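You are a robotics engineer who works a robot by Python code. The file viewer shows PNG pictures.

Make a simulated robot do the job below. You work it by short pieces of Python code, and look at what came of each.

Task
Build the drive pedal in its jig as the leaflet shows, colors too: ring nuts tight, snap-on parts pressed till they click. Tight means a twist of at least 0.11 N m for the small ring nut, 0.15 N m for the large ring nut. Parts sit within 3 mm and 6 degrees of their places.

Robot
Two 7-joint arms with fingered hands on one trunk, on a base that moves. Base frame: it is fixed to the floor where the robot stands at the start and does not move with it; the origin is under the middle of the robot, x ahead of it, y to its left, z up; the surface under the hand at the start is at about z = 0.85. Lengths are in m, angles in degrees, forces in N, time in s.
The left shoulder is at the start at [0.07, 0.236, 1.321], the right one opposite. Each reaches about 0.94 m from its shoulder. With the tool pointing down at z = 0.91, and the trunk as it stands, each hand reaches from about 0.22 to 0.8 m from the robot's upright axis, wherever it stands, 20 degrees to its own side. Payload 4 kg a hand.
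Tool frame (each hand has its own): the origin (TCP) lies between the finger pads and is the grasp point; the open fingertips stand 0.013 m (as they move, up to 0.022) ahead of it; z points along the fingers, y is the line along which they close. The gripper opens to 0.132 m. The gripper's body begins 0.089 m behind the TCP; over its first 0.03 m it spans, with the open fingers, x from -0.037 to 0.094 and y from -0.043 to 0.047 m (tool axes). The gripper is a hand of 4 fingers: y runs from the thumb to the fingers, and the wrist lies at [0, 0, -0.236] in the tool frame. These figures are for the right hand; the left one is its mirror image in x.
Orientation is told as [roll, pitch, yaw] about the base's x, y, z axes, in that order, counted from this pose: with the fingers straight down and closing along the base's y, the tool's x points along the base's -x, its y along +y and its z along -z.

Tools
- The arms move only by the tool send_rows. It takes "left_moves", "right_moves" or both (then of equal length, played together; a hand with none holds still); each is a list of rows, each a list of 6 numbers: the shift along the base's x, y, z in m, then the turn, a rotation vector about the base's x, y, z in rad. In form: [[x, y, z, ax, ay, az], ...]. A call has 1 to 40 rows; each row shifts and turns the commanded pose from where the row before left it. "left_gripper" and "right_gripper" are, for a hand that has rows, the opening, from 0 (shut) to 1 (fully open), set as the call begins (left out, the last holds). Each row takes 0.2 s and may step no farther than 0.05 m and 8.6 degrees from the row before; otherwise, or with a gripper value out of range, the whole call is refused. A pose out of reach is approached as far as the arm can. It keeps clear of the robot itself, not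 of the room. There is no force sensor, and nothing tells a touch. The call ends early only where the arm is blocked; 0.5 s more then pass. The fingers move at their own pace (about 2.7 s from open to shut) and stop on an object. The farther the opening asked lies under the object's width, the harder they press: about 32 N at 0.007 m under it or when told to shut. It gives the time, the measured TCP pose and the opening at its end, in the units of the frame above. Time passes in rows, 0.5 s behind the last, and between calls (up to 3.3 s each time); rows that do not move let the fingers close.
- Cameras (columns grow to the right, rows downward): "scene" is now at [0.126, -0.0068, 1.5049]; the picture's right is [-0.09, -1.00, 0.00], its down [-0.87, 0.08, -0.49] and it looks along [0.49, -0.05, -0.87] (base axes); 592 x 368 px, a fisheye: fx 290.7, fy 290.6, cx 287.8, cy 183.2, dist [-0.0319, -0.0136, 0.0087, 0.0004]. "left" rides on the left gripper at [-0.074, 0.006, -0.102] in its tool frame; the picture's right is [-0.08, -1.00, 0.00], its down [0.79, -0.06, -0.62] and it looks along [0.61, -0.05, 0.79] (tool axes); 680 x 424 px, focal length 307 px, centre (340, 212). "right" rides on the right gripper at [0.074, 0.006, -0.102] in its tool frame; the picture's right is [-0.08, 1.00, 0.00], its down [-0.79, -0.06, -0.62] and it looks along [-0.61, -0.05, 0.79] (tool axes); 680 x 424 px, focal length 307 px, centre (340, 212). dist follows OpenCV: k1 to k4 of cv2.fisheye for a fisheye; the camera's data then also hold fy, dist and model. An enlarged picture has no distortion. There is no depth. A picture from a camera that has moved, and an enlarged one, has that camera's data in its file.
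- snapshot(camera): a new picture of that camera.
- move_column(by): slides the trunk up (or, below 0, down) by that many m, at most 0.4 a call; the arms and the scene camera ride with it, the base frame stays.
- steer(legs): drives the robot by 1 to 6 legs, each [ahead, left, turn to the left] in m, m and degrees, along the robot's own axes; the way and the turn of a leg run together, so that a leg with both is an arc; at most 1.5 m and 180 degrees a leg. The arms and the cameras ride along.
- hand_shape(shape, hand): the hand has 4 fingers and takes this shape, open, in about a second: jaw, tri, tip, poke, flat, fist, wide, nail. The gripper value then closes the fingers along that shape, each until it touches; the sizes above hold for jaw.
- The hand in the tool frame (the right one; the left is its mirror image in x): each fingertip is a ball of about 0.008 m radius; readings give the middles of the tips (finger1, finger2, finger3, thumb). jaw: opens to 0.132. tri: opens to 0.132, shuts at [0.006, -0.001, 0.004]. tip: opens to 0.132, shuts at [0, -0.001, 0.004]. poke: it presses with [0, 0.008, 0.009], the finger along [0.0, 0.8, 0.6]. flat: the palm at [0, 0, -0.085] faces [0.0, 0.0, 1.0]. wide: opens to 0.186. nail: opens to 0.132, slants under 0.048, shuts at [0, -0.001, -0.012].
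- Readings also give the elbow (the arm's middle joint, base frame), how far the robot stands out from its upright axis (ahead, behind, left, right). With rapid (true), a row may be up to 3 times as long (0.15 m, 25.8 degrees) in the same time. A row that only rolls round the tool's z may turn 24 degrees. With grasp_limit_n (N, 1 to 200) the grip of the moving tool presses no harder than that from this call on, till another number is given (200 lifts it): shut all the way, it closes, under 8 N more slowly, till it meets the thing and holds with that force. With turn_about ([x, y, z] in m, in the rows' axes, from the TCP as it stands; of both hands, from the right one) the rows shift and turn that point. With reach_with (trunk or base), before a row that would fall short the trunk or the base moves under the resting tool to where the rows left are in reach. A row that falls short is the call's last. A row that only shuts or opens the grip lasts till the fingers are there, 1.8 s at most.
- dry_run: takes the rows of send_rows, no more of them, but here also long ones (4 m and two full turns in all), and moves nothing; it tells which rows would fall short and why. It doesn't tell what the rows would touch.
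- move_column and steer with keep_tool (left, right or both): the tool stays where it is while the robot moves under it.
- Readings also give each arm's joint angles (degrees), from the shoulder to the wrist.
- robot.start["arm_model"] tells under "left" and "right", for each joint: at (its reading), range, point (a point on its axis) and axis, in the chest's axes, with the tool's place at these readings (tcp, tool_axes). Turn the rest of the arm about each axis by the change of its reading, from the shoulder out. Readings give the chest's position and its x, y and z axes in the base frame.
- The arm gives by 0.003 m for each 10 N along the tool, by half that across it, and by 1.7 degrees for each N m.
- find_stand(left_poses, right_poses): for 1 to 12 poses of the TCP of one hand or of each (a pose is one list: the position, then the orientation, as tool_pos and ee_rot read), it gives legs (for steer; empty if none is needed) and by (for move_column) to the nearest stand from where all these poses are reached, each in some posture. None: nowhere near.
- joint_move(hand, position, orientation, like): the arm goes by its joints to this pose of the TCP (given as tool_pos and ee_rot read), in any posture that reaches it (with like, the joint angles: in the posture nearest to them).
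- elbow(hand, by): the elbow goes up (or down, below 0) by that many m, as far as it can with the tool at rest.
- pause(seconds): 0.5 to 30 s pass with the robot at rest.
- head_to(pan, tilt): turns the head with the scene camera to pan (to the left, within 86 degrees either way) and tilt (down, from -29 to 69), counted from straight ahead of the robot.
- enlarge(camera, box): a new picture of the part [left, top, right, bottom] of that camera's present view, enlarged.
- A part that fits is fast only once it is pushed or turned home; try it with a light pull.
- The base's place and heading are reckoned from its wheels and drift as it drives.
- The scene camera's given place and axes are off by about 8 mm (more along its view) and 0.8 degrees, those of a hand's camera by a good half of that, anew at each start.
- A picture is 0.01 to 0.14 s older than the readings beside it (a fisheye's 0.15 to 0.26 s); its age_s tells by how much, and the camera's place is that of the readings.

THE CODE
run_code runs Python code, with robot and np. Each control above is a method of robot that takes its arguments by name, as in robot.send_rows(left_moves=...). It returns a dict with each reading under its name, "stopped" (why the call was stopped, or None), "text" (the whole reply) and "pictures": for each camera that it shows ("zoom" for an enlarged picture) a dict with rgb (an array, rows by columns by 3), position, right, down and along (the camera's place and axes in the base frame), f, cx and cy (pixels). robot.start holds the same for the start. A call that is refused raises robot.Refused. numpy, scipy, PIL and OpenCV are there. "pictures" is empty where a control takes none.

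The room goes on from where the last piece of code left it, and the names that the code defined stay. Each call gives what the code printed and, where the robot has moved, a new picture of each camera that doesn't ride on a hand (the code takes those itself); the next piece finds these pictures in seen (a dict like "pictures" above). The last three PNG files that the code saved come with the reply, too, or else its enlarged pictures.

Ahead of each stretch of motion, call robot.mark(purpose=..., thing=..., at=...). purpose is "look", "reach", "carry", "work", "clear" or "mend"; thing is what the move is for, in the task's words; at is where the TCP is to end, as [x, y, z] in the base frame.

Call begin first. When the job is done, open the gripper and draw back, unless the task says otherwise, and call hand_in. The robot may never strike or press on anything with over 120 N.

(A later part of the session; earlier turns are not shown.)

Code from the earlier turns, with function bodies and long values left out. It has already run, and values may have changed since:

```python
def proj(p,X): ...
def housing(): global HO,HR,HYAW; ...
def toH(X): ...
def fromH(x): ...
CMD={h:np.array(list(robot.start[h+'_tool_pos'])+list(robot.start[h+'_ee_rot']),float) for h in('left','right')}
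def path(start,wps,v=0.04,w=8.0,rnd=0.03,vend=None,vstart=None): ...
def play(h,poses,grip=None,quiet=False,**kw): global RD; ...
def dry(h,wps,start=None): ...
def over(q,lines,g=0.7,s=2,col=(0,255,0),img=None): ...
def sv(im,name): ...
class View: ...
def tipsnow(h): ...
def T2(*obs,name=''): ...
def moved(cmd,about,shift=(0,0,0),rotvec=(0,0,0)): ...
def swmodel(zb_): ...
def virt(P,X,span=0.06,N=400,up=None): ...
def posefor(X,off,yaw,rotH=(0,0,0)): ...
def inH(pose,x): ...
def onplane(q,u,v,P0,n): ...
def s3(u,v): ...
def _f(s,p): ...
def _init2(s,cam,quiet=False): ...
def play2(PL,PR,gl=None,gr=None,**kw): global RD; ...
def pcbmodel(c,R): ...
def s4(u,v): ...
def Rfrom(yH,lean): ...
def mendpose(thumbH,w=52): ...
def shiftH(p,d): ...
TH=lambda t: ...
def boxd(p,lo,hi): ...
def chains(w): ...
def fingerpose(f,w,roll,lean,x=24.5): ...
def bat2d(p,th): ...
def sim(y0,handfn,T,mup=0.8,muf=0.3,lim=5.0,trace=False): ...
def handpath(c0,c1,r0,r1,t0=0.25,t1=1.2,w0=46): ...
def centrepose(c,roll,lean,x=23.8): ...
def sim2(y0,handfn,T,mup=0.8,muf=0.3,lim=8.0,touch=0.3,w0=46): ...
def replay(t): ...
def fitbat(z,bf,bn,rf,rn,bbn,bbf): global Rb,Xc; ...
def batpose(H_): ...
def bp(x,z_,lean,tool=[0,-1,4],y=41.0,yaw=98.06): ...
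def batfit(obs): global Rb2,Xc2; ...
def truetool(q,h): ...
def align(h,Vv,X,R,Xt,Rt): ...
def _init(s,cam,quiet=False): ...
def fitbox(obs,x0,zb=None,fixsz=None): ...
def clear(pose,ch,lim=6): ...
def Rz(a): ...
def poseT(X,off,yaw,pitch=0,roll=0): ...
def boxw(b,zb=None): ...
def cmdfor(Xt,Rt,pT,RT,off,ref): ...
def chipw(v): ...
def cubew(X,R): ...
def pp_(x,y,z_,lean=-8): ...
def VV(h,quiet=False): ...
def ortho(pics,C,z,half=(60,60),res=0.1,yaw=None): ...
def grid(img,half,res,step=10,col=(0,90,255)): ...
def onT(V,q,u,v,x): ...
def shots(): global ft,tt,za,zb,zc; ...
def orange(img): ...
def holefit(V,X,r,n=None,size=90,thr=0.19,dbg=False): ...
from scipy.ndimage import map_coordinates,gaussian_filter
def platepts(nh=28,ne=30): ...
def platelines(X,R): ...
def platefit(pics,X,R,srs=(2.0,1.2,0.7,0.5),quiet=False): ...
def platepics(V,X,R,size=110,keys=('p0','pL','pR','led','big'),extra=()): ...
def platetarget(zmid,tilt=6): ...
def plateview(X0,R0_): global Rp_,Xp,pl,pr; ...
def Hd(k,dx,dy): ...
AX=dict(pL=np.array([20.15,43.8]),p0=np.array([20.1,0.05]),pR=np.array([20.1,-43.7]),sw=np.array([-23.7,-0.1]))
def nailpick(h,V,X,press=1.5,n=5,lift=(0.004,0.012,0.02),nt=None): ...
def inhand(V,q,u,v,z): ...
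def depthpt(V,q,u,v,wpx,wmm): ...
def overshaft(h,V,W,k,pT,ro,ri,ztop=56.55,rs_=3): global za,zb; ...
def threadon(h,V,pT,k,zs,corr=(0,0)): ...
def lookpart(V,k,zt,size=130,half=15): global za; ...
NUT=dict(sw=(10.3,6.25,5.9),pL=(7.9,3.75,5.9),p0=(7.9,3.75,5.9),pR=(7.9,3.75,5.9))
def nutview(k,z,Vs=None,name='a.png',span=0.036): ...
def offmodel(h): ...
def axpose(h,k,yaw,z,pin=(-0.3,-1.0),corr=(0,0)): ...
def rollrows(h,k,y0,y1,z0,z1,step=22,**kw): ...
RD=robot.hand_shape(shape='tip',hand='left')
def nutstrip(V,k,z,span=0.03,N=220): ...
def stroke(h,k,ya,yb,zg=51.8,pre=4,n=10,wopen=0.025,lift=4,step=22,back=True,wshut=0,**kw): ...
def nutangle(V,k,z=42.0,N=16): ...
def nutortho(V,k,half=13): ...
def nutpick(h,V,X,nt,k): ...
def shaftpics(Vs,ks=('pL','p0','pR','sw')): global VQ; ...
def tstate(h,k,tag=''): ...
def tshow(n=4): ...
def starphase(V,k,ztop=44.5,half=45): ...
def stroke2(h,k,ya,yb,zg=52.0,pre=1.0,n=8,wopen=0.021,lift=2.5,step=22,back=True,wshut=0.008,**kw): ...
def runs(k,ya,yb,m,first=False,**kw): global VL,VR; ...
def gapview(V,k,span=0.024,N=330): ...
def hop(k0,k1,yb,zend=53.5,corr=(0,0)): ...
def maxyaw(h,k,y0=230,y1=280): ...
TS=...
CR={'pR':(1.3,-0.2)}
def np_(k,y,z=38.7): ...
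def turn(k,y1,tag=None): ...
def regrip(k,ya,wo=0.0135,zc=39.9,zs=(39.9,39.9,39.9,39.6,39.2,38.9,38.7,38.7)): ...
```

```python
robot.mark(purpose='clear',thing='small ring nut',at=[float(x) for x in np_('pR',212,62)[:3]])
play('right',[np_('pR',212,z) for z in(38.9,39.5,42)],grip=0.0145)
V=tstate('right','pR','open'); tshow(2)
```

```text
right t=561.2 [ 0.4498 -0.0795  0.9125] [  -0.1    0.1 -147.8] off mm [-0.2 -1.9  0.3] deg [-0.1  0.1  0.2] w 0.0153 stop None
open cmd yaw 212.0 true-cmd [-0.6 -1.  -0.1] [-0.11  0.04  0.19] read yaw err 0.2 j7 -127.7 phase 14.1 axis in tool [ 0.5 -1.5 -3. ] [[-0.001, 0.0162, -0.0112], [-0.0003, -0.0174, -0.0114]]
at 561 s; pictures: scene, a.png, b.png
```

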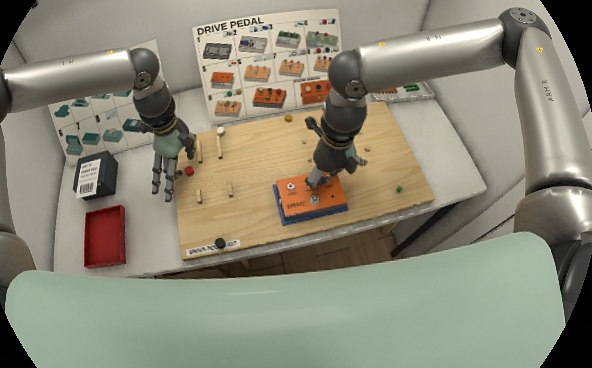

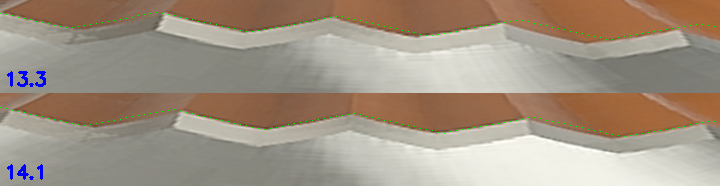

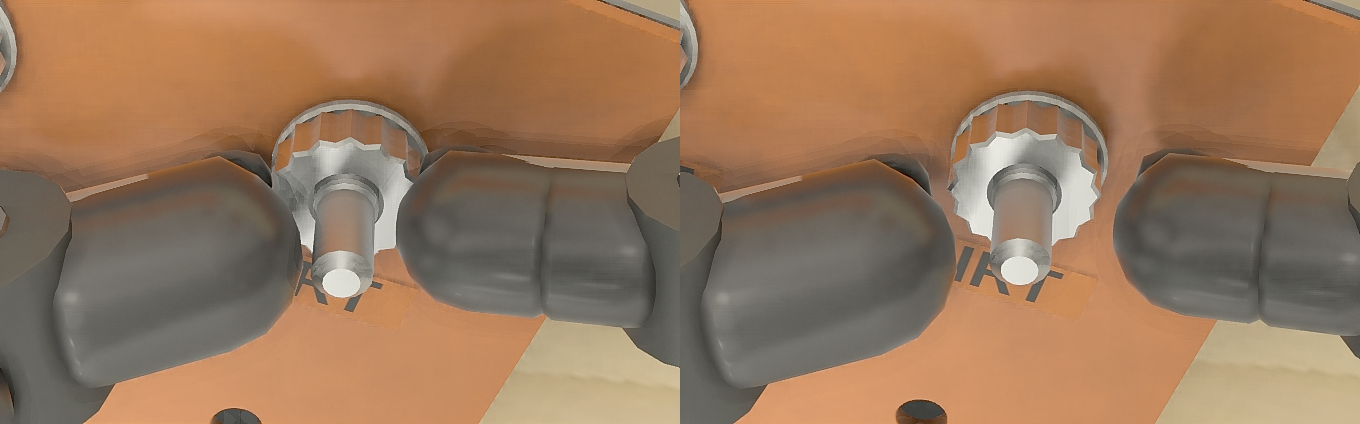

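```python
CR['p0']=(0.9,0.1); CR['pL']=(0.9,0.1)
def nhop(k0,k1,y1,zend=46):
    c0=CMD['right'].copy(); a=np_(k0,c0[5],66); b=np_(k1,y1,66); a[5]=c0[5]+0.15*(y1-c0[5]); b[5]=y1-0.1*(y1-c0[5])
    return path(c0,[a,b,np_(k1,y1,zend)],v=0.018,w=8,rnd=0.007,vend=0.005,vstart=0.008)
ps=nhop('pR','p0',256); print(np.round([np.r_[toH(p[:3]),p[5]] for p in ps],1)); r=dry('right',ps)
if 'every row is in reach' in r['text']:
    robot.mark(purpose='reach',thing='small ring nut',at=[float(x) for x in np_('p0',256)[:3]])
    play('right',ps,grip=0.0145); V=tstate('right','p0','hover'); tshow(1)
```

```text
[[ 20.3 -44.5  52.5 214.9]
 [ 20.3 -40.9  65.4 221. ]
 [ 20.5 -30.6  66.  228.8]
 [ 20.6 -20.   66.  236.6]
 [ 20.7  -9.4  66.  244.3]
 [ 20.9  -0.1  62.3 252. ]
 [ 20.9   0.5  52.2 254.6]
 [ 20.9   0.5  46.  256. ]]
every row is in reach
right fingertips at the last pose, as now bent (base frame): [[0.546, -0.035, 0.926], [0.459, -0.037, 0.927], [0.535, -0.08, 0.926], [0.427, -0.029, 0.928]]
right t=563.3 [ 0.4433 -0.034   0.9145] [  -0.1    0.  -103.8] off mm [-1.  -1.  -1.7] deg [-0.1  0.   0.2] w 0.0153 stop None
hover cmd yaw 256.0 true-cmd [ 0.  -2.  -0.5] [-0.09  0.02  0.21] read yaw err 0.2 j7 -165.0 phase 0.1 axis in tool [ 0.9 -1.6  0.7] [[-0.001, 0.0162, -0.0112], [-0.0003, -0.0174, -0.0114]]
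at 563 s; pictures: scene, a.png, b.png
```

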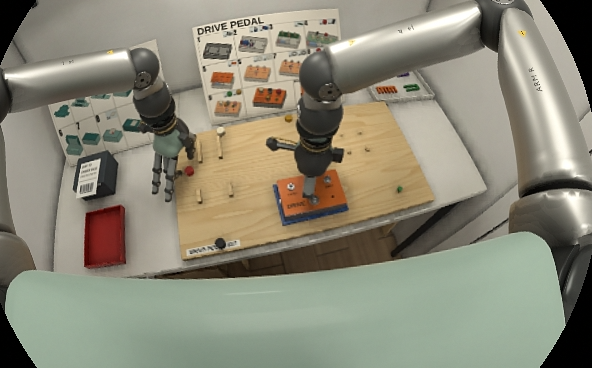

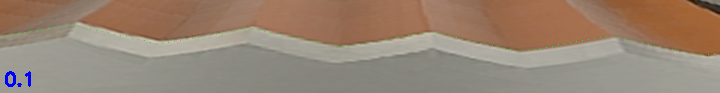

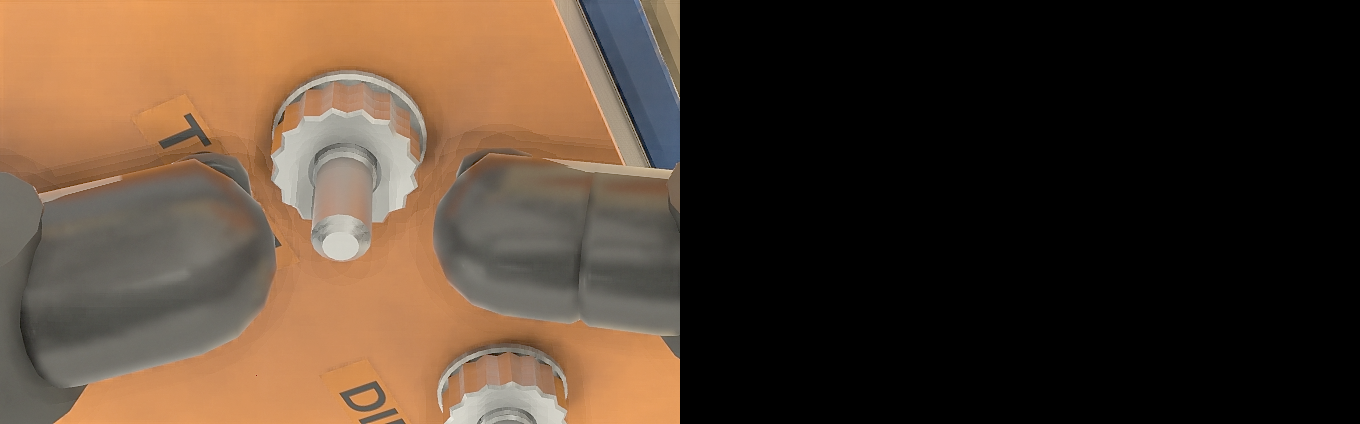

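```python
CR['p0']=(0.9,0.7)
play('right',[np_('p0',256,42.5),np_('p0',256,40.3)],quiet=True)
robot.mark(purpose='work',thing='small ring nut',at=[float(x) for x in np_('p0',234)[:3]])
play('right',[np_('p0',256,z) for z in(40.3,40.3,40.3,39.9,39.5,39.2,39.0,39.0)],grip=0,grasp_limit_n=200); print(RD['right_fingertips'])
V=tstate('right','p0','grip')
def turn(k,y1,tag=None):
    y0=CMD['right'][5]; n=max(2,int(np.ceil((y0-y1)/8)))
    play('right',[np_(k,y,39.0) for y in np.linspace(y0,y1,n+1)[1:]],quiet=True)
    if RD['stopped']: print(RD['stopped'])
    V=tstate('right',k,tag or 'w %.4f'%RD['right_grip_width']); return V
V=turn('p0',244); V=turn('p0',234); tshow(3)
```

```text
right t=566.6 [ 0.4441 -0.0318  0.9107] [  -0.1    0.  -103.8] off mm [-0.1  0.6  1.5] deg [-0.1  0.   0.2] w 0.0066 stop None
[[0.0235, 0.0788, 0.0042], [0.001, 0.0123, -0.0103], [-0.0228, 0.078, 0.0028], [0.0, -0.0155, -0.0127]]
grip cmd yaw 256.0 true-cmd [ 0.1 -1.5  1.5] [-0.11 -0.03  0.17] read yaw err 0.2 j7 -165.3 phase 0.2 axis in tool [-0.2 -1.4 -4.3] [[0.001, 0.0123, -0.0103], [0.0, -0.0155, -0.0127]]
w 0.0066 cmd yaw 244.0 true-cmd [ 0.1 -1.3  1.5] [-0.15 -0.09  0.39] read yaw err 0.3 j7 -153.8 phase 12.0 axis in tool [-0.4 -1.3 -4.3] [[0.001, 0.0123, -0.0103], [0.0, -0.0155, -0.0127]]
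w 0.0066 cmd yaw 234.0 true-cmd [ 0.2 -1.3  1.5] [-0.05 -0.03  0.63] read yaw err 0.1 j7 -144.2 phase 2.9 axis in tool [-0.4 -1.4 -4.3] [[0.001, 0.0123, -0.0103], [0.0, -0.0155, -0.0127]]
at 568 s; pictures: scene, a.png, b.png
```

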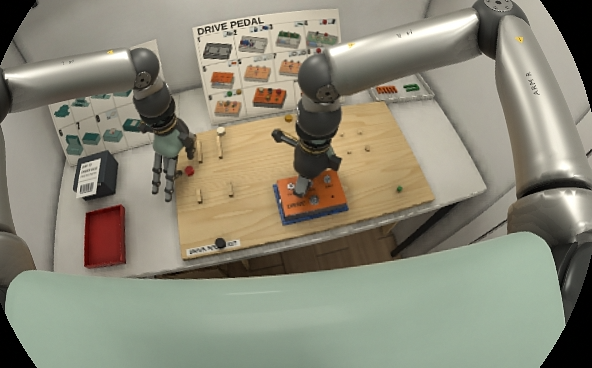

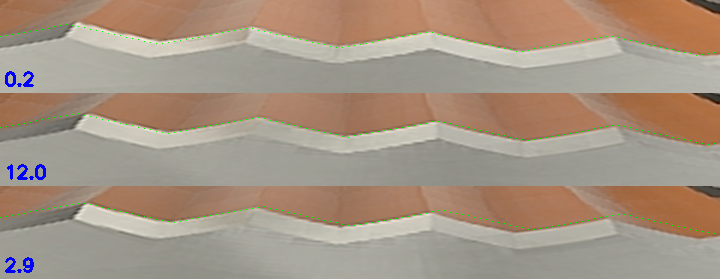

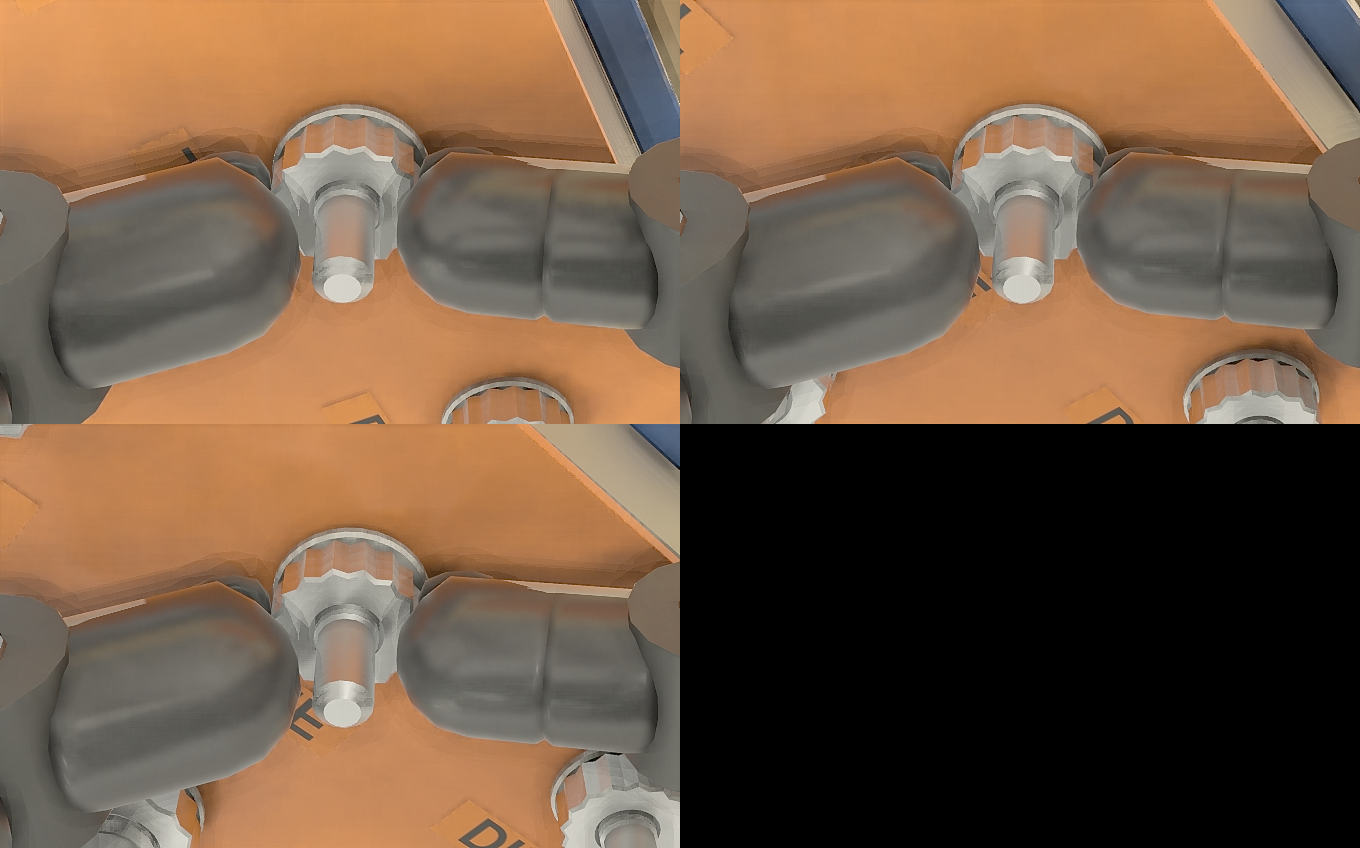

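```python
regrip('p0',256,zc=40.1,zs=(40.1,40.1,40.1,39.8,39.4,39.1,39.0,39.0)); V=tstate('right','p0','grip')
V=turn('p0',246); V=turn('p0',237); tshow(3)
```

```text
open w 0.0133
 shut t 572.4 w 0.006 [[0.0232, 0.0886, -0.001], [0.0007, 0.0118, -0.0099], [-0.0224, 0.0841, 0.0026], [-0.0003, -0.0149, -0.0108]]
grip cmd yaw 256.0 true-cmd [-0.2 -1.5  1.4] [-0.15 -0.23 -0.32] read yaw err -0.3 j7 -164.7 phase 1.1 axis in tool [-0.1 -1.1 -4.5] [[0.0007, 0.0118, -0.0099], [-0.0003, -0.0149, -0.0108]]
w 0.0060 cmd yaw 246.0 true-cmd [-0.2 -1.4  1.3] [ 0.16 -0.18  0.37] read yaw err 0.2 j7 -155.5 phase 14.6 axis in tool [-0.2 -1.1 -4.5] [[0.0007, 0.0118, -0.0099], [-0.0003, -0.0149, -0.0108]]
w 0.0059 cmd yaw 237.0 true-cmd [-0.1 -1.4  1.3] [-0.19 -0.24  0.62] read yaw err 0.3 j7 -147.4 phase 7.7 axis in tool [-0.2 -1.2 -4.5] [[0.0007, 0.0118, -0.0099], [-0.0003, -0.0149, -0.0108]]
at 574 s; pictures: scene, a.png, b.png
```

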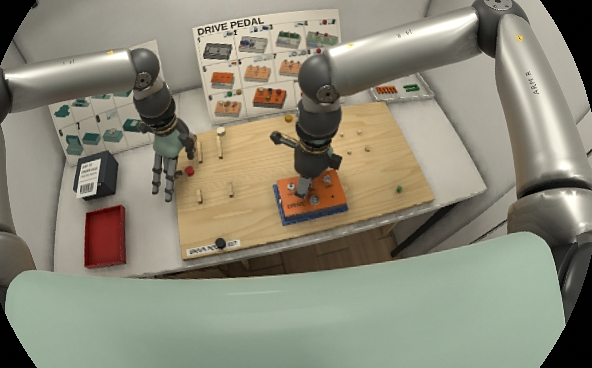

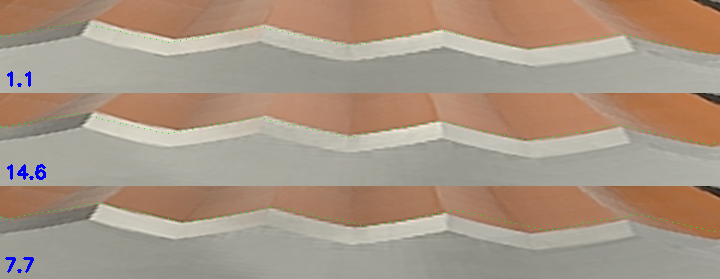

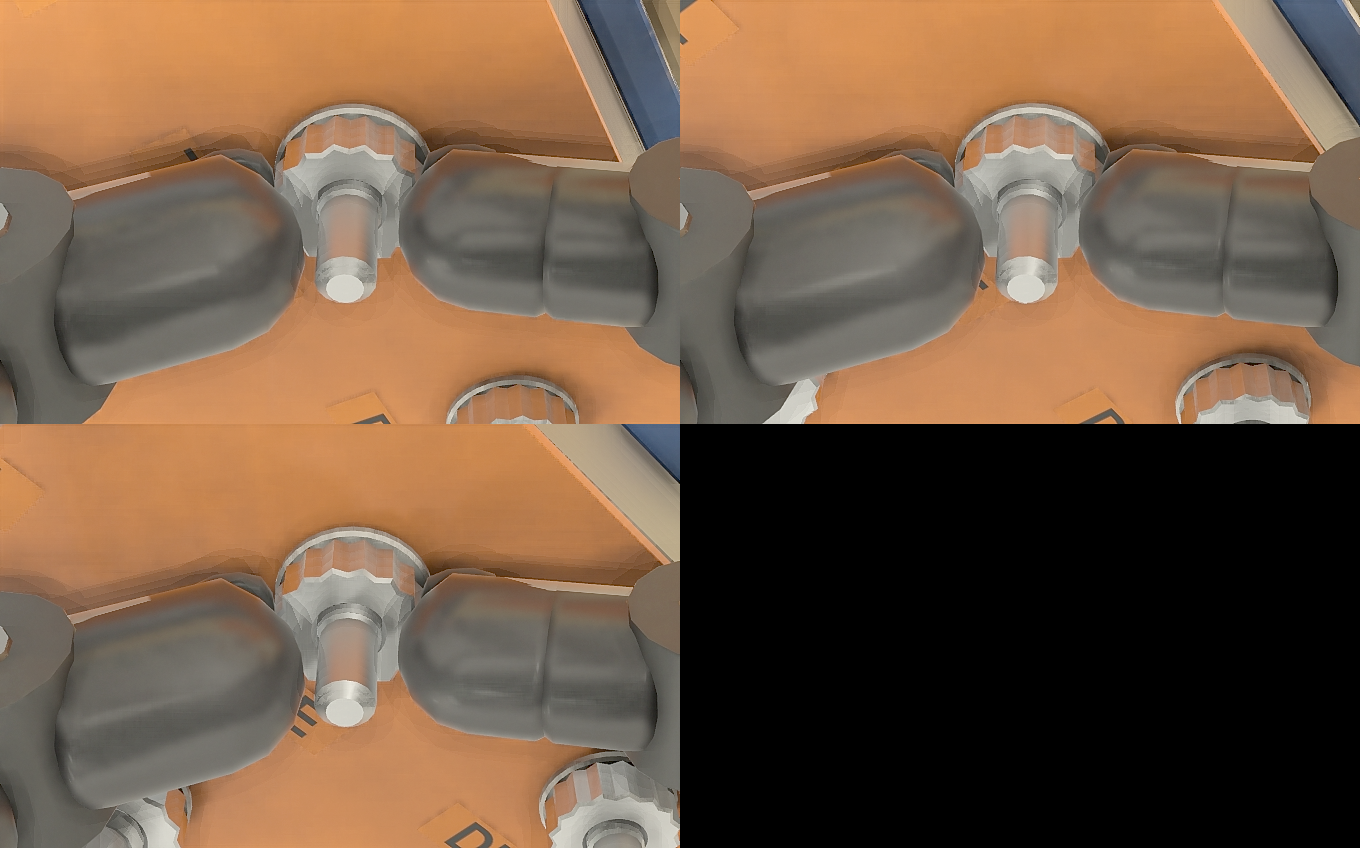

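```python
print(RD['right_fingertips']); V=turn('p0',232)
play('right',[np_('p0',232,z) for z in(39.2,39.7,40.1)],grip=0.0135,quiet=True); V=tstate('right','p0','open'); tshow(2)
```

```text
[[0.0232, 0.0886, -0.001], [0.0007, 0.0118, -0.0099], [-0.0224, 0.0841, 0.0026], [-0.0003, -0.0149, -0.0108]]
w 0.0059 cmd yaw 232.0 true-cmd [-0.1 -1.3  1.3] [-0.07  0.06  0.37] read yaw err -0.1 j7 -142.2 phase 2.7 axis in tool [-0.2 -1.2 -4.6] [[0.0007, 0.0118, -0.0099], [0.0003, -0.014, -0.0108]]
open cmd yaw 232.0 true-cmd [ 0.3 -1.6 -0.5] [-0.07 -0.01 -0.11] read yaw err -0.2 j7 -142.0 phase 3.4 axis in tool [-0.3 -1.6 -5.2] [[-0.0002, 0.0154, -0.0117], [-0.0001, -0.0169, -0.0118]]
at 576 s; pictures: scene, a.png, b.png
```

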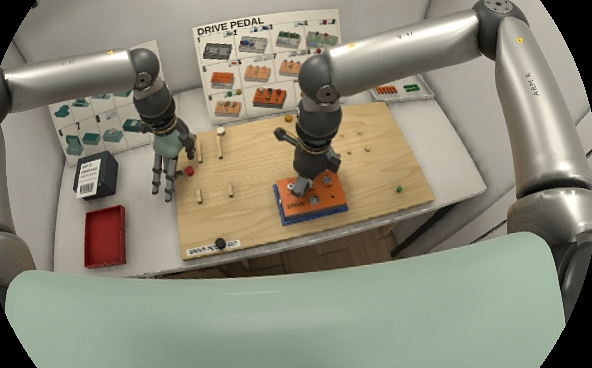

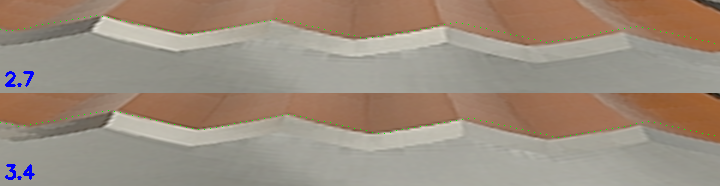

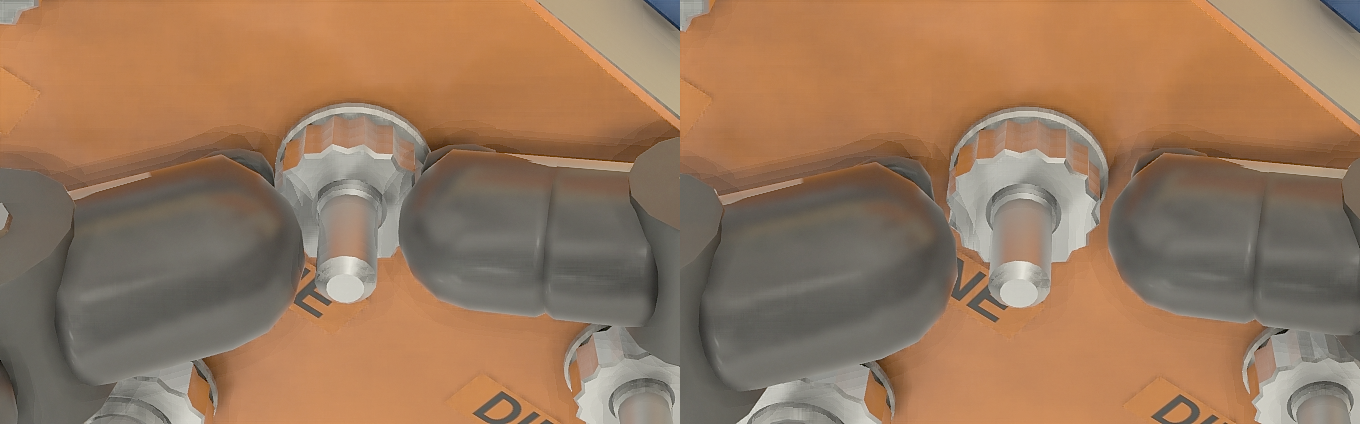

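```python
robot.mark(purpose='work',thing='small ring nut',at=[float(x) for x in np_('p0',234)[:3]])
play('right',[np_('p0',y,40.2) for y in(244,255)],rapid=True,quiet=True)
play('right',[np_('p0',255,z) for z in(40.2,40.2,40.2,39.8,39.4,39.1,39.0,39.0)],grip=0,grasp_limit_n=200); print(RD['right_fingertips'])
V=tstate('right','p0','grip'); V=turn('p0',245); V=turn('p0',236); tshow(3)
```

```text
right t=579.8 [ 0.4436 -0.0335  0.9105] [  -0.2   -0.1 -105. ] off mm [-0.6 -1.1  1.3] deg [-0.2 -0.1  0. ] w 0.0061 stop None
[[0.0232, 0.0817, 0.0031], [-0.0001, 0.0128, -0.0105], [-0.0233, 0.0784, 0.0036], [-0.0009, -0.0149, -0.0115]]
grip cmd yaw 255.0 true-cmd [ 0.  -1.8  1.5] [-0.18 -0.11  0.  ] read yaw err 0.0 j7 -164.4 phase 1.6 axis in tool [ 0.  -1.4 -4.3] [[-0.0001, 0.0128, -0.0105], [-0.0009, -0.0149, -0.0115]]
w 0.0062 cmd yaw 245.0 true-cmd [ 0.1 -1.5  1.4] [-0.09 -0.12  0.38] read yaw err 0.3 j7 -154.4 phase 19.1 axis in tool [-0.2 -1.4 -4.4] [[-0.0001, 0.0128, -0.0105], [-0.0009, -0.0149, -0.0115]]
w 0.0062 cmd yaw 236.0 true-cmd [ 0.2 -1.5  1.4] [-0.02 -0.04  0.32] read yaw err 0.0 j7 -145.7 phase 10.4 axis in tool [-0.3 -1.4 -4.5] [[-0.0001, 0.0128, -0.0105], [-0.0009, -0.0149, -0.0115]]
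at 581 s; pictures: scene, a.png, b.png
```

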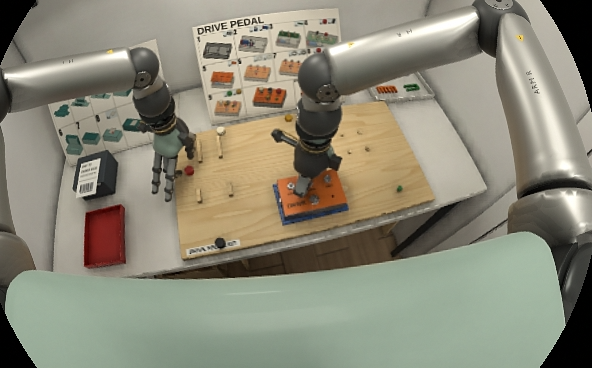

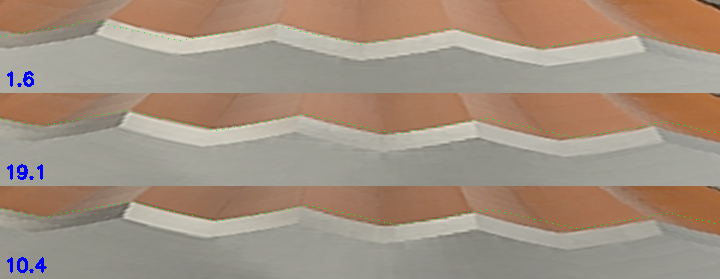

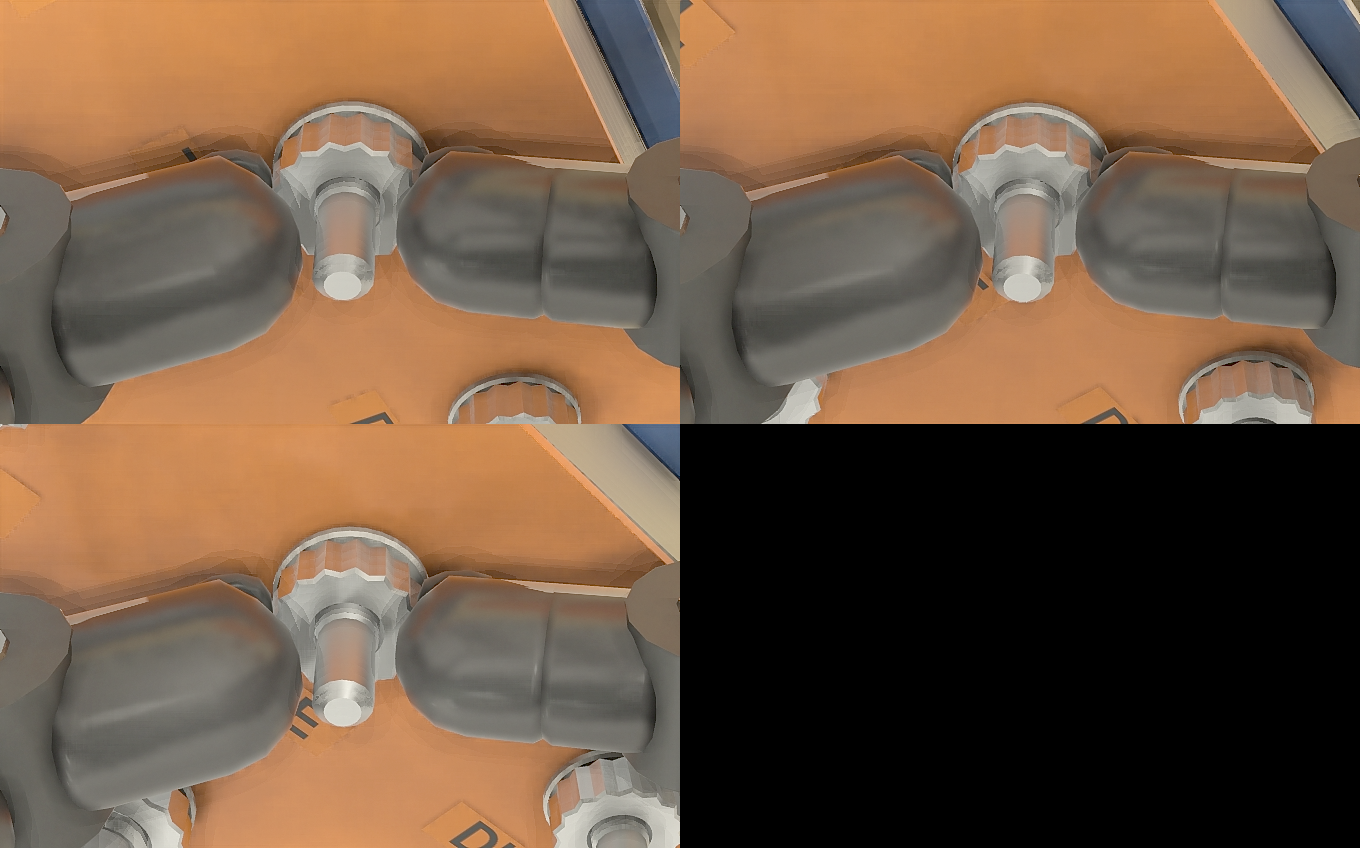

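```python
from scipy.optimize import minimize
def edgeimg(q): return gaussian_filter(np.log(q['rgb'].astype(float)+10),(0.7,0.7,0))
def samp(f,uv): return np.stack([map_coordinates(f[...,c],[uv[:,1]-0.5,uv[:,0]-0.5],order=1,mode='nearest') for c in range(3)],-1)
def Hw(P): return HO+np.asarray(P,float)@HR.T/1000
def nutz(q,k,show_=False):
    f=edgeimg(q); d=toH(q['position'])[:2]-AX[k]; a0=np.arctan2(d[1],d[0]); ztop,rt=(55.8,3.2) if k=='sw' else (56.55,1.8); ro=NUT[k][0]
    A=np.linspace(0,2*np.pi,90,endpoint=False)
    def ring(c,r,z,A): return Hw(np.c_[c[0]+r*np.cos(A),c[1]+r*np.sin(A),z+0*A])
    def sc(x): return -np.linalg.norm(samp(f,proj(q,ring(x[:2],x[2]-0.1,ztop,A)))-samp(f,proj(q,ring(x[:2],x[2]+0.1,ztop,A))),axis=1).mean()
    best=min(([AX[k][0]+i,AX[k][1]+j,rt+0.1] for i in np.arange(-0.8,0.81,0.1) for j in np.arange(-0.8,0.81,0.1)),key=sc)
    r=minimize(sc,best,method='Nelder-Mead',options=dict(initial_simplex=np.vstack([best,best+0.08*np.eye(3)]),xatol=0.002)); c=r.x[:2]
    B=a0+np.radians(np.arange(-42,42,0.5))
    def rad(ph): return ro-0.07*ro*abs(((np.degrees(B)-ph)/22.5+0.5)%1-0.5)*2
    def s2(x):
        R_=rad(x[0]); a=samp(f,proj(q,ring(c,R_-0.1,x[1],B))); b=samp(f,proj(q,ring(c,R_+0.1,x[1],B)))
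        return -((b[:,0]-b[:,2])-(a[:,0]-a[:,2])).mean()
    b2=min(([p_,z_] for p_ in np.arange(0,22.5,1.0) for z_ in np.arange(43,45.6,0.1)),key=s2)
    r2=minimize(s2,b2,method='Nelder-Mead',options=dict(initial_simplex=np.vstack([b2,b2+np.diag([0.8,0.08])]),xatol=0.002))
    if show_:
        im=over(q,[ring(c,r.x[2],ztop,A),ring(c,rad(r2.x[0]),r2.x[1],B)],0.7,3); sv(im[250:1000,700:1400],'a.png')
    return np.round(np.r_[c-AX[k],r.x[2],r2.x[0]%22.5,r2.x[1],-r2.fun],2)
print(len(TS))
for i,(im,q) in enumerate(TS):
    p=toH(q['position']); dd=np.degrees(np.arctan2(*(p[:2]-AX['pR'])[::-1])); k='pR' if i<len(TS)-12 else 'p0'
    print(i,k,nutz(q,k,i==len(TS)-1))
```

```text
26
0 pR [-0.48 -0.16  1.79 19.   43.91  0.47]
1 pR [ 0.13 -0.29  1.8  19.22 43.87  0.49]
2 pR [ 0.4  -0.29  1.79 18.33 43.91  0.5 ]
3 pR [ 0.25 -0.27  1.78  4.75 43.93  0.48]
4 pR [ 0.48 -0.65  1.78 12.54 43.9   0.47]
5 pR [ 0.17 -0.56  1.81 13.21 43.79  0.51]
6 pR [ 0.15 -0.42  1.79 12.57 43.84  0.47]
7 pR [ 0.11 -0.35  1.79  8.08 43.86  0.49]
8 pR [ 0.13 -0.53  1.78 14.95 43.88  0.46]
9 pR [ 0.19 -0.59  1.81 15.7  43.75  0.5 ]
10 pR [ 0.13 -0.54  1.8   2.46 43.76  0.5 ]
11 pR [ 0.11 -0.48  1.78  9.54 43.79  0.46]
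12 pR [ 0.11 -0.52  1.78 16.   43.81  0.45]
13 pR [ 0.03 -0.39  1.78 16.63 43.96  0.45]
14 p0 [ 0.26 -0.64  1.78  4.24 43.93  0.35]
15 p0 [ 0.24 -0.64  1.79  4.38 43.92  0.37]
16 p0 [ 0.11 -0.57  1.8  15.31 43.87  0.34]
17 p0 [ 0.14 -0.61  1.79  5.65 43.85  0.34]
18 p0 [ 0.27 -0.61  1.78  5.59 43.85  0.36]
19 p0 [ 0.22 -0.61  1.79 19.22 43.84  0.34]
20 p0 [ 0.16 -0.63  1.79 10.74 43.84  0.33]
21 p0 [ 0.18 -0.61  1.79  5.65 43.83  0.32]
22 p0 [ 0.12 -0.52  1.78  6.18 43.92  0.35]
23 p0 [ 0.33 -0.6   1.79  6.65 43.84  0.37]
24 p0 [ 0.24 -0.57  1.8  21.96 43.81  0.35]
25 p0 [ 0.23 -0.61  1.79 13.42 43.81  0.34]
at 581 s; pictures: a.png
```

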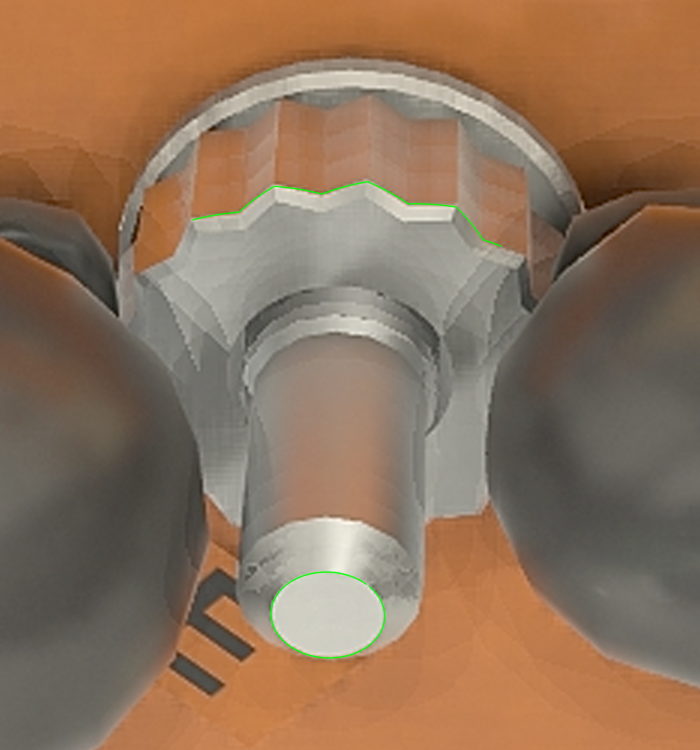

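```python
play('right',[np_('p0',236,z) for z in(39.2,39.7,40.1)],grip=0.0135,quiet=True); V=tstate('right','p0','open'); tshow(2); print(nutz(TS[-1][1],'p0'))
for k in('sw','pR','pL'):
    try:
        q=V.z(fromH([*AX[k],48]),90); print(k,np.round(V.toT(fromH([*AX[k],48]))), nutz(q,k))
    except Exception as e: print(k,e)
```

```text
open cmd yaw 236.0 true-cmd [-0.1 -1.6 -0.5] [-0.01 -0.11 -0.14] read yaw err -0.1 j7 -145.5 phase 11.1 axis in tool [ 0.  -1.3 -5.2] [[-0.0002, 0.0151, -0.0094], [-0.0004, -0.0173, -0.0134]]
[ 0.3  -0.53  1.78 14.12 43.94  0.35]
sw [-30. -34.  -8.] [ 0.39 -0.23  3.25  8.67 43.66  0.02]
pR [-32.  28.  -8.] [ 0.23 -0.61  1.79 16.92 43.96  0.08]
pL [ 32. -31.  -8.] [ 0.41 -0.43  1.77 20.19 44.07  0.24]
at 583 s; pictures: scene, a.png, b.png
```

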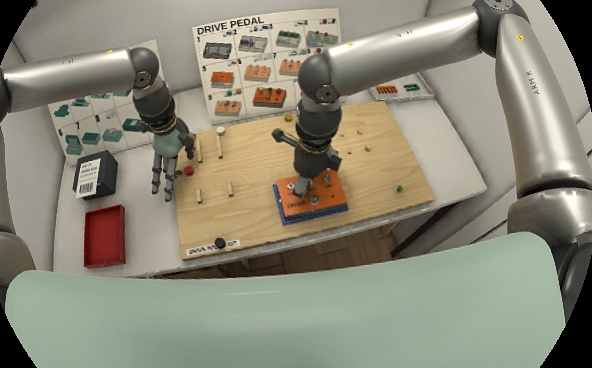

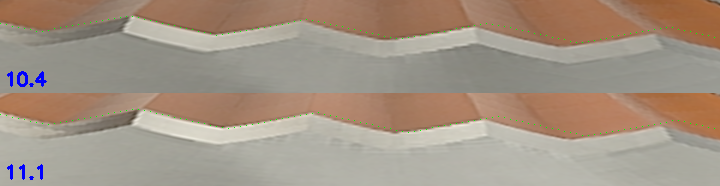

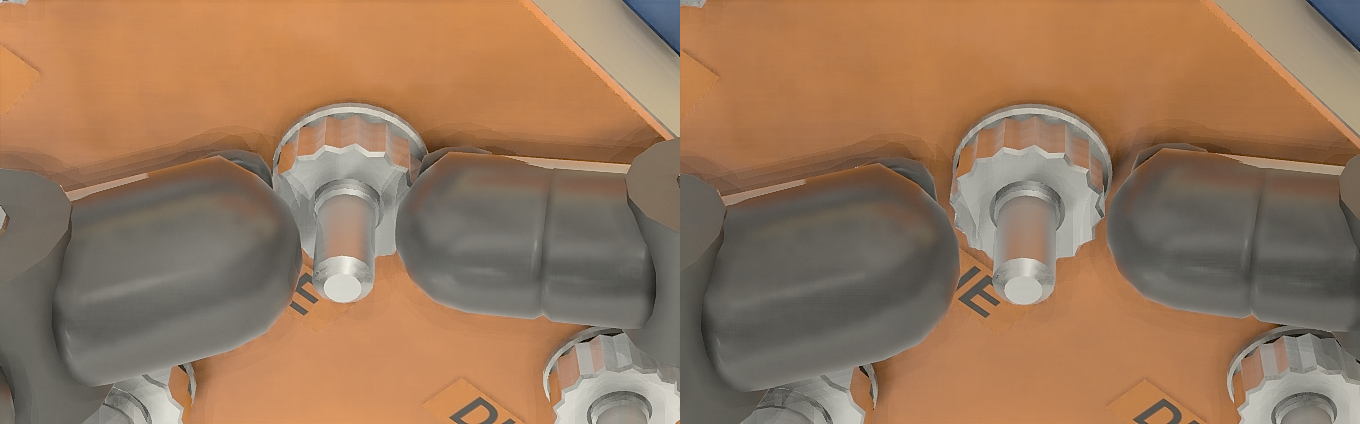

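```python
def nstroke(k,ya,ybs,zc=40.2,opened=True):
    y0=CMD['right'][5]; n=max(2,int(np.ceil((ya-y0)/14)))
    ps=[np_(k,y,zc) for y in np.linspace(y0,ya,n+1)[1:]]
    if not opened: ps=[np_(k,y0,39.3),np_(k,y0,zc)]+ps
    play('right',ps,grip=None if opened else 0.0135,rapid=True,quiet=True)
    play('right',[np_(k,ya,z) for z in(zc,zc,zc,zc-0.4,39.4,39.1,39.0)],grip=0,grasp_limit_n=200,quiet=True); print('w',RD['right_grip_width'],RD['right_fingertips'][0::2])
    V=tstate('right',k,'grip'); print('     ',nutz(TS[-1][1],k))
    for y in ybs: V=turn(k,y); print('     ',nutz(TS[-1][1],k))
    tshow(len(ybs)+1); return V
V=nstroke('p0',257,(245,234))
```

```text
w 0.0065 [[0.0223, 0.0764, 0.0046], [-0.0228, 0.0798, 0.0036]]
grip cmd yaw 257.0 true-cmd [-0.2 -1.5  1.1] [-0.18 -0.26 -0.02] read yaw err 0.1 j7 -165.8 phase 9.9 axis in tool [-0.1 -1.  -4.7] [[-0.0002, 0.0125, -0.0097], [0.0002, -0.0144, -0.0126]]
      [ 0.26 -0.59  1.78 14.12 43.85  0.39]
w 0.0065 cmd yaw 245.0 true-cmd [-0.  -1.3  1.2] [-0.04 -0.24  1.2 ] read yaw err 0.7 j7 -155.2 phase 0.5 axis in tool [-0.4 -1.2 -4.7] [[-0.0002, 0.0125, -0.0097], [0.0002, -0.0144, -0.0126]]
      [ 0.33 -0.61  1.79  3.71 43.79  0.36]
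w 0.0065 cmd yaw 234.0 true-cmd [ 0.  -1.2  1.1] [-0.07 -0.23  1.23] read yaw err 0.8 j7 -144.7 phase 12.5 axis in tool [-0.4 -1.2 -4.7] [[-0.0002, 0.0125, -0.0097], [0.0002, -0.0144, -0.0126]]
      [ 0.25 -0.57  1.78 15.42 43.79  0.36]
at 588 s; pictures: scene, a.png, b.png
```

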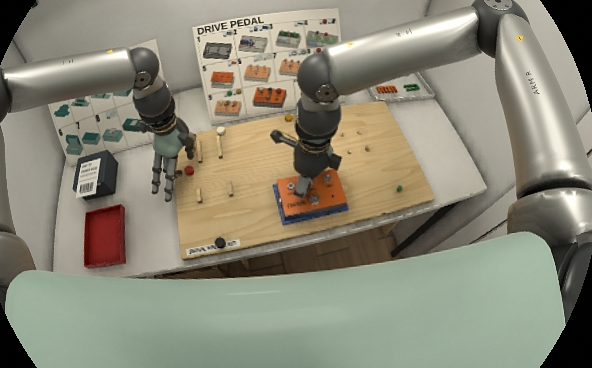

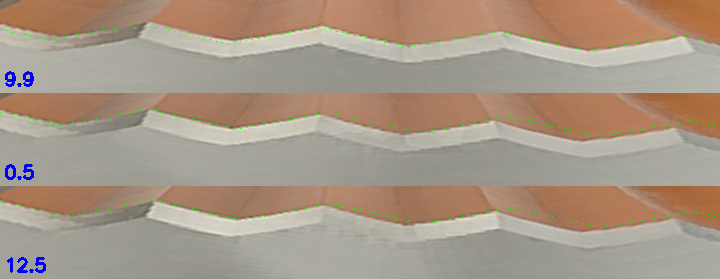

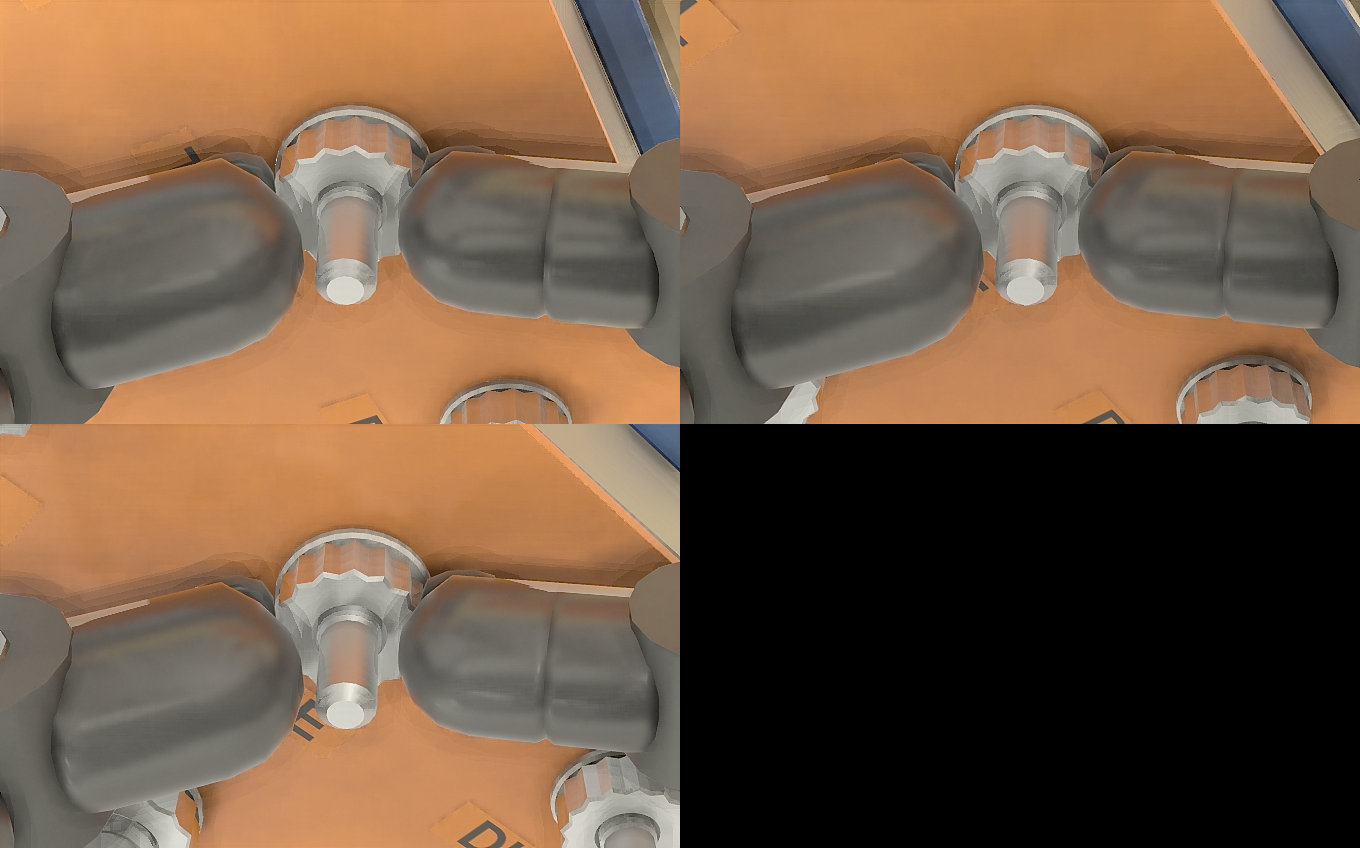

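```python
robot.mark(purpose='clear',thing='small ring nut',at=[float(x) for x in np_('p0',234,66)[:3]])
play('right',[np_('p0',234,z) for z in(39.2,39.8,42)],grip=0.0145,quiet=True); V=tstate('right','p0','open')
CR['pL']=(0.9,0.6)
ps=nhop('p0','pL',268); r=dry('right',ps)
if 'every row is in reach' in r['text']:
    robot.mark(purpose='reach',thing='small ring nut',at=[float(x) for x in np_('pL',268)[:3]])
    play('right',ps); V=tstate('right','pL','hover'); tshow(2); print(nutz(TS[-1][1],'pL'))
```

```text
open cmd yaw 234.0 true-cmd [-0.1 -1.6  0.2] [-0.03 -0.25  0.34] read yaw err 0.3 j7 -144.1 phase 13.5 axis in tool [-0.1 -1.3 -2.7] [[-0.0005, 0.0163, -0.0104], [0.0007, -0.0166, -0.0122]]
every row is in reach
right fingertips at the last pose, as now bent (base frame): [[0.54, 0.031, 0.927], [0.454, 0.011, 0.926], [0.538, -0.015, 0.927], [0.421, 0.012, 0.928]]
right t=591.2 [0.4376 0.0113 0.917 ] [ -0.1  -0.3 -91.9] off mm [-0.5  0.2  0.8] deg [-0.1 -0.3  0.1] w 0.0148 stop None
hover cmd yaw 268.0 true-cmd [ 1.  -1.4 -0.1] [-0.08 -0.27  0.13] read yaw err 0.1 j7 -171.8 phase 15.5 axis in tool [-0.3 -2.2  1.1] [[-0.0005, 0.0163, -0.0104], [0.0007, -0.0166, -0.0122]]
[ 0.41 -0.61  1.79 20.23 43.91  0.37]
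at 591 s; pictures: scene, a.png, b.png
```

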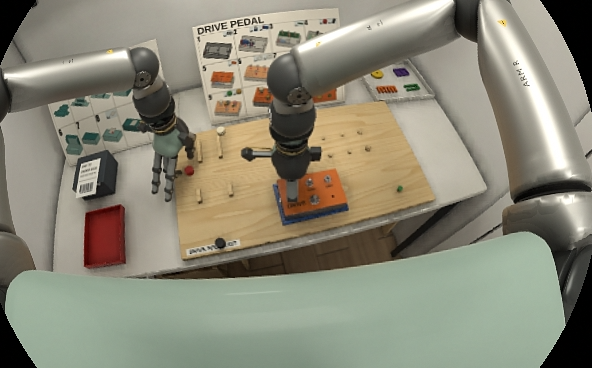

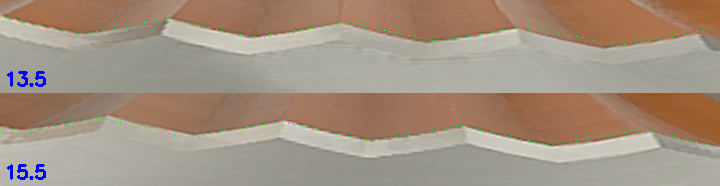

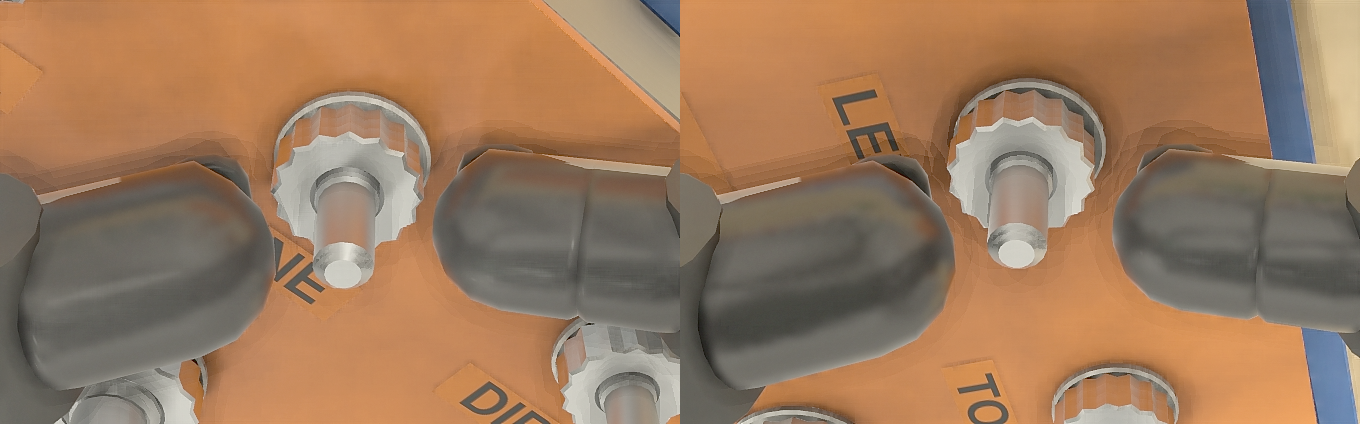

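```python
CR['pL']=(0.2,0.5)
play('right',[np_('pL',268,42.5),np_('pL',268,40.0)],quiet=True)
robot.mark(purpose='work',thing='small ring nut',at=[float(x) for x in np_('pL',234)[:3]])
play('right',[np_('pL',268,z) for z in(40.0,40.0,40.0,39.7,39.4,39.1,39.0)],grip=0,grasp_limit_n=200); print(RD['right_fingertips'])
V=tstate('right','pL','grip'); print(nutz(TS[-1][1],'pL'))
for y in(252,234): V=turn('pL',y); print('     ',nutz(TS[-1][1],'pL'))
tshow(3)
```

```text
right t=594.1 [0.4369 0.0108 0.9101] [ -0.1  -0.3 -92. ] off mm [-0.5 -0.1  0.9] deg [-0.1 -0.3  0. ] w 0.0056 stop None
[[0.0225, 0.077, 0.004], [0.0006, 0.0122, -0.0094], [-0.0231, 0.0782, 0.0025], [0.0001, -0.0152, -0.0114]]
grip cmd yaw 268.0 true-cmd [ 0.7 -1.9  1.4] [-0.12 -0.27 -0.01] read yaw err 0.0 j7 -171.9 phase 15.9 axis in tool [ 0.4 -1.2 -4.4] [[0.0006, 0.0122, -0.0094], [0.0001, -0.0152, -0.0114]]
[ 0.46 -0.51  1.79 20.8  43.91  0.36]
w 0.0056 cmd yaw 252.0 true-cmd [ 0.6 -1.6  1.3] [-0.24  0.03  0.77] read yaw err 0.3 j7 -157.3 phase 0.2 axis in tool [ 0.3 -1.3 -4.5] [[0.0006, 0.0122, -0.0094], [0.0001, -0.0152, -0.0114]]
      [ 0.42 -0.52  1.79  5.95 43.88  0.32]
w 0.0055 cmd yaw 234.0 true-cmd [ 0.5 -1.4  1.3] [-0.06 -0.01  0.49] read yaw err 0.0 j7 -139.7 phase 7.6 axis in tool [ 0.1 -1.3 -4.6] [[0.0006, 0.0122, -0.0094], [0.0001, -0.0152, -0.0114]]
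      [ 0.35 -0.51  1.78 10.4  43.84  0.28]
at 596 s; pictures: scene, a.png, b.png
```

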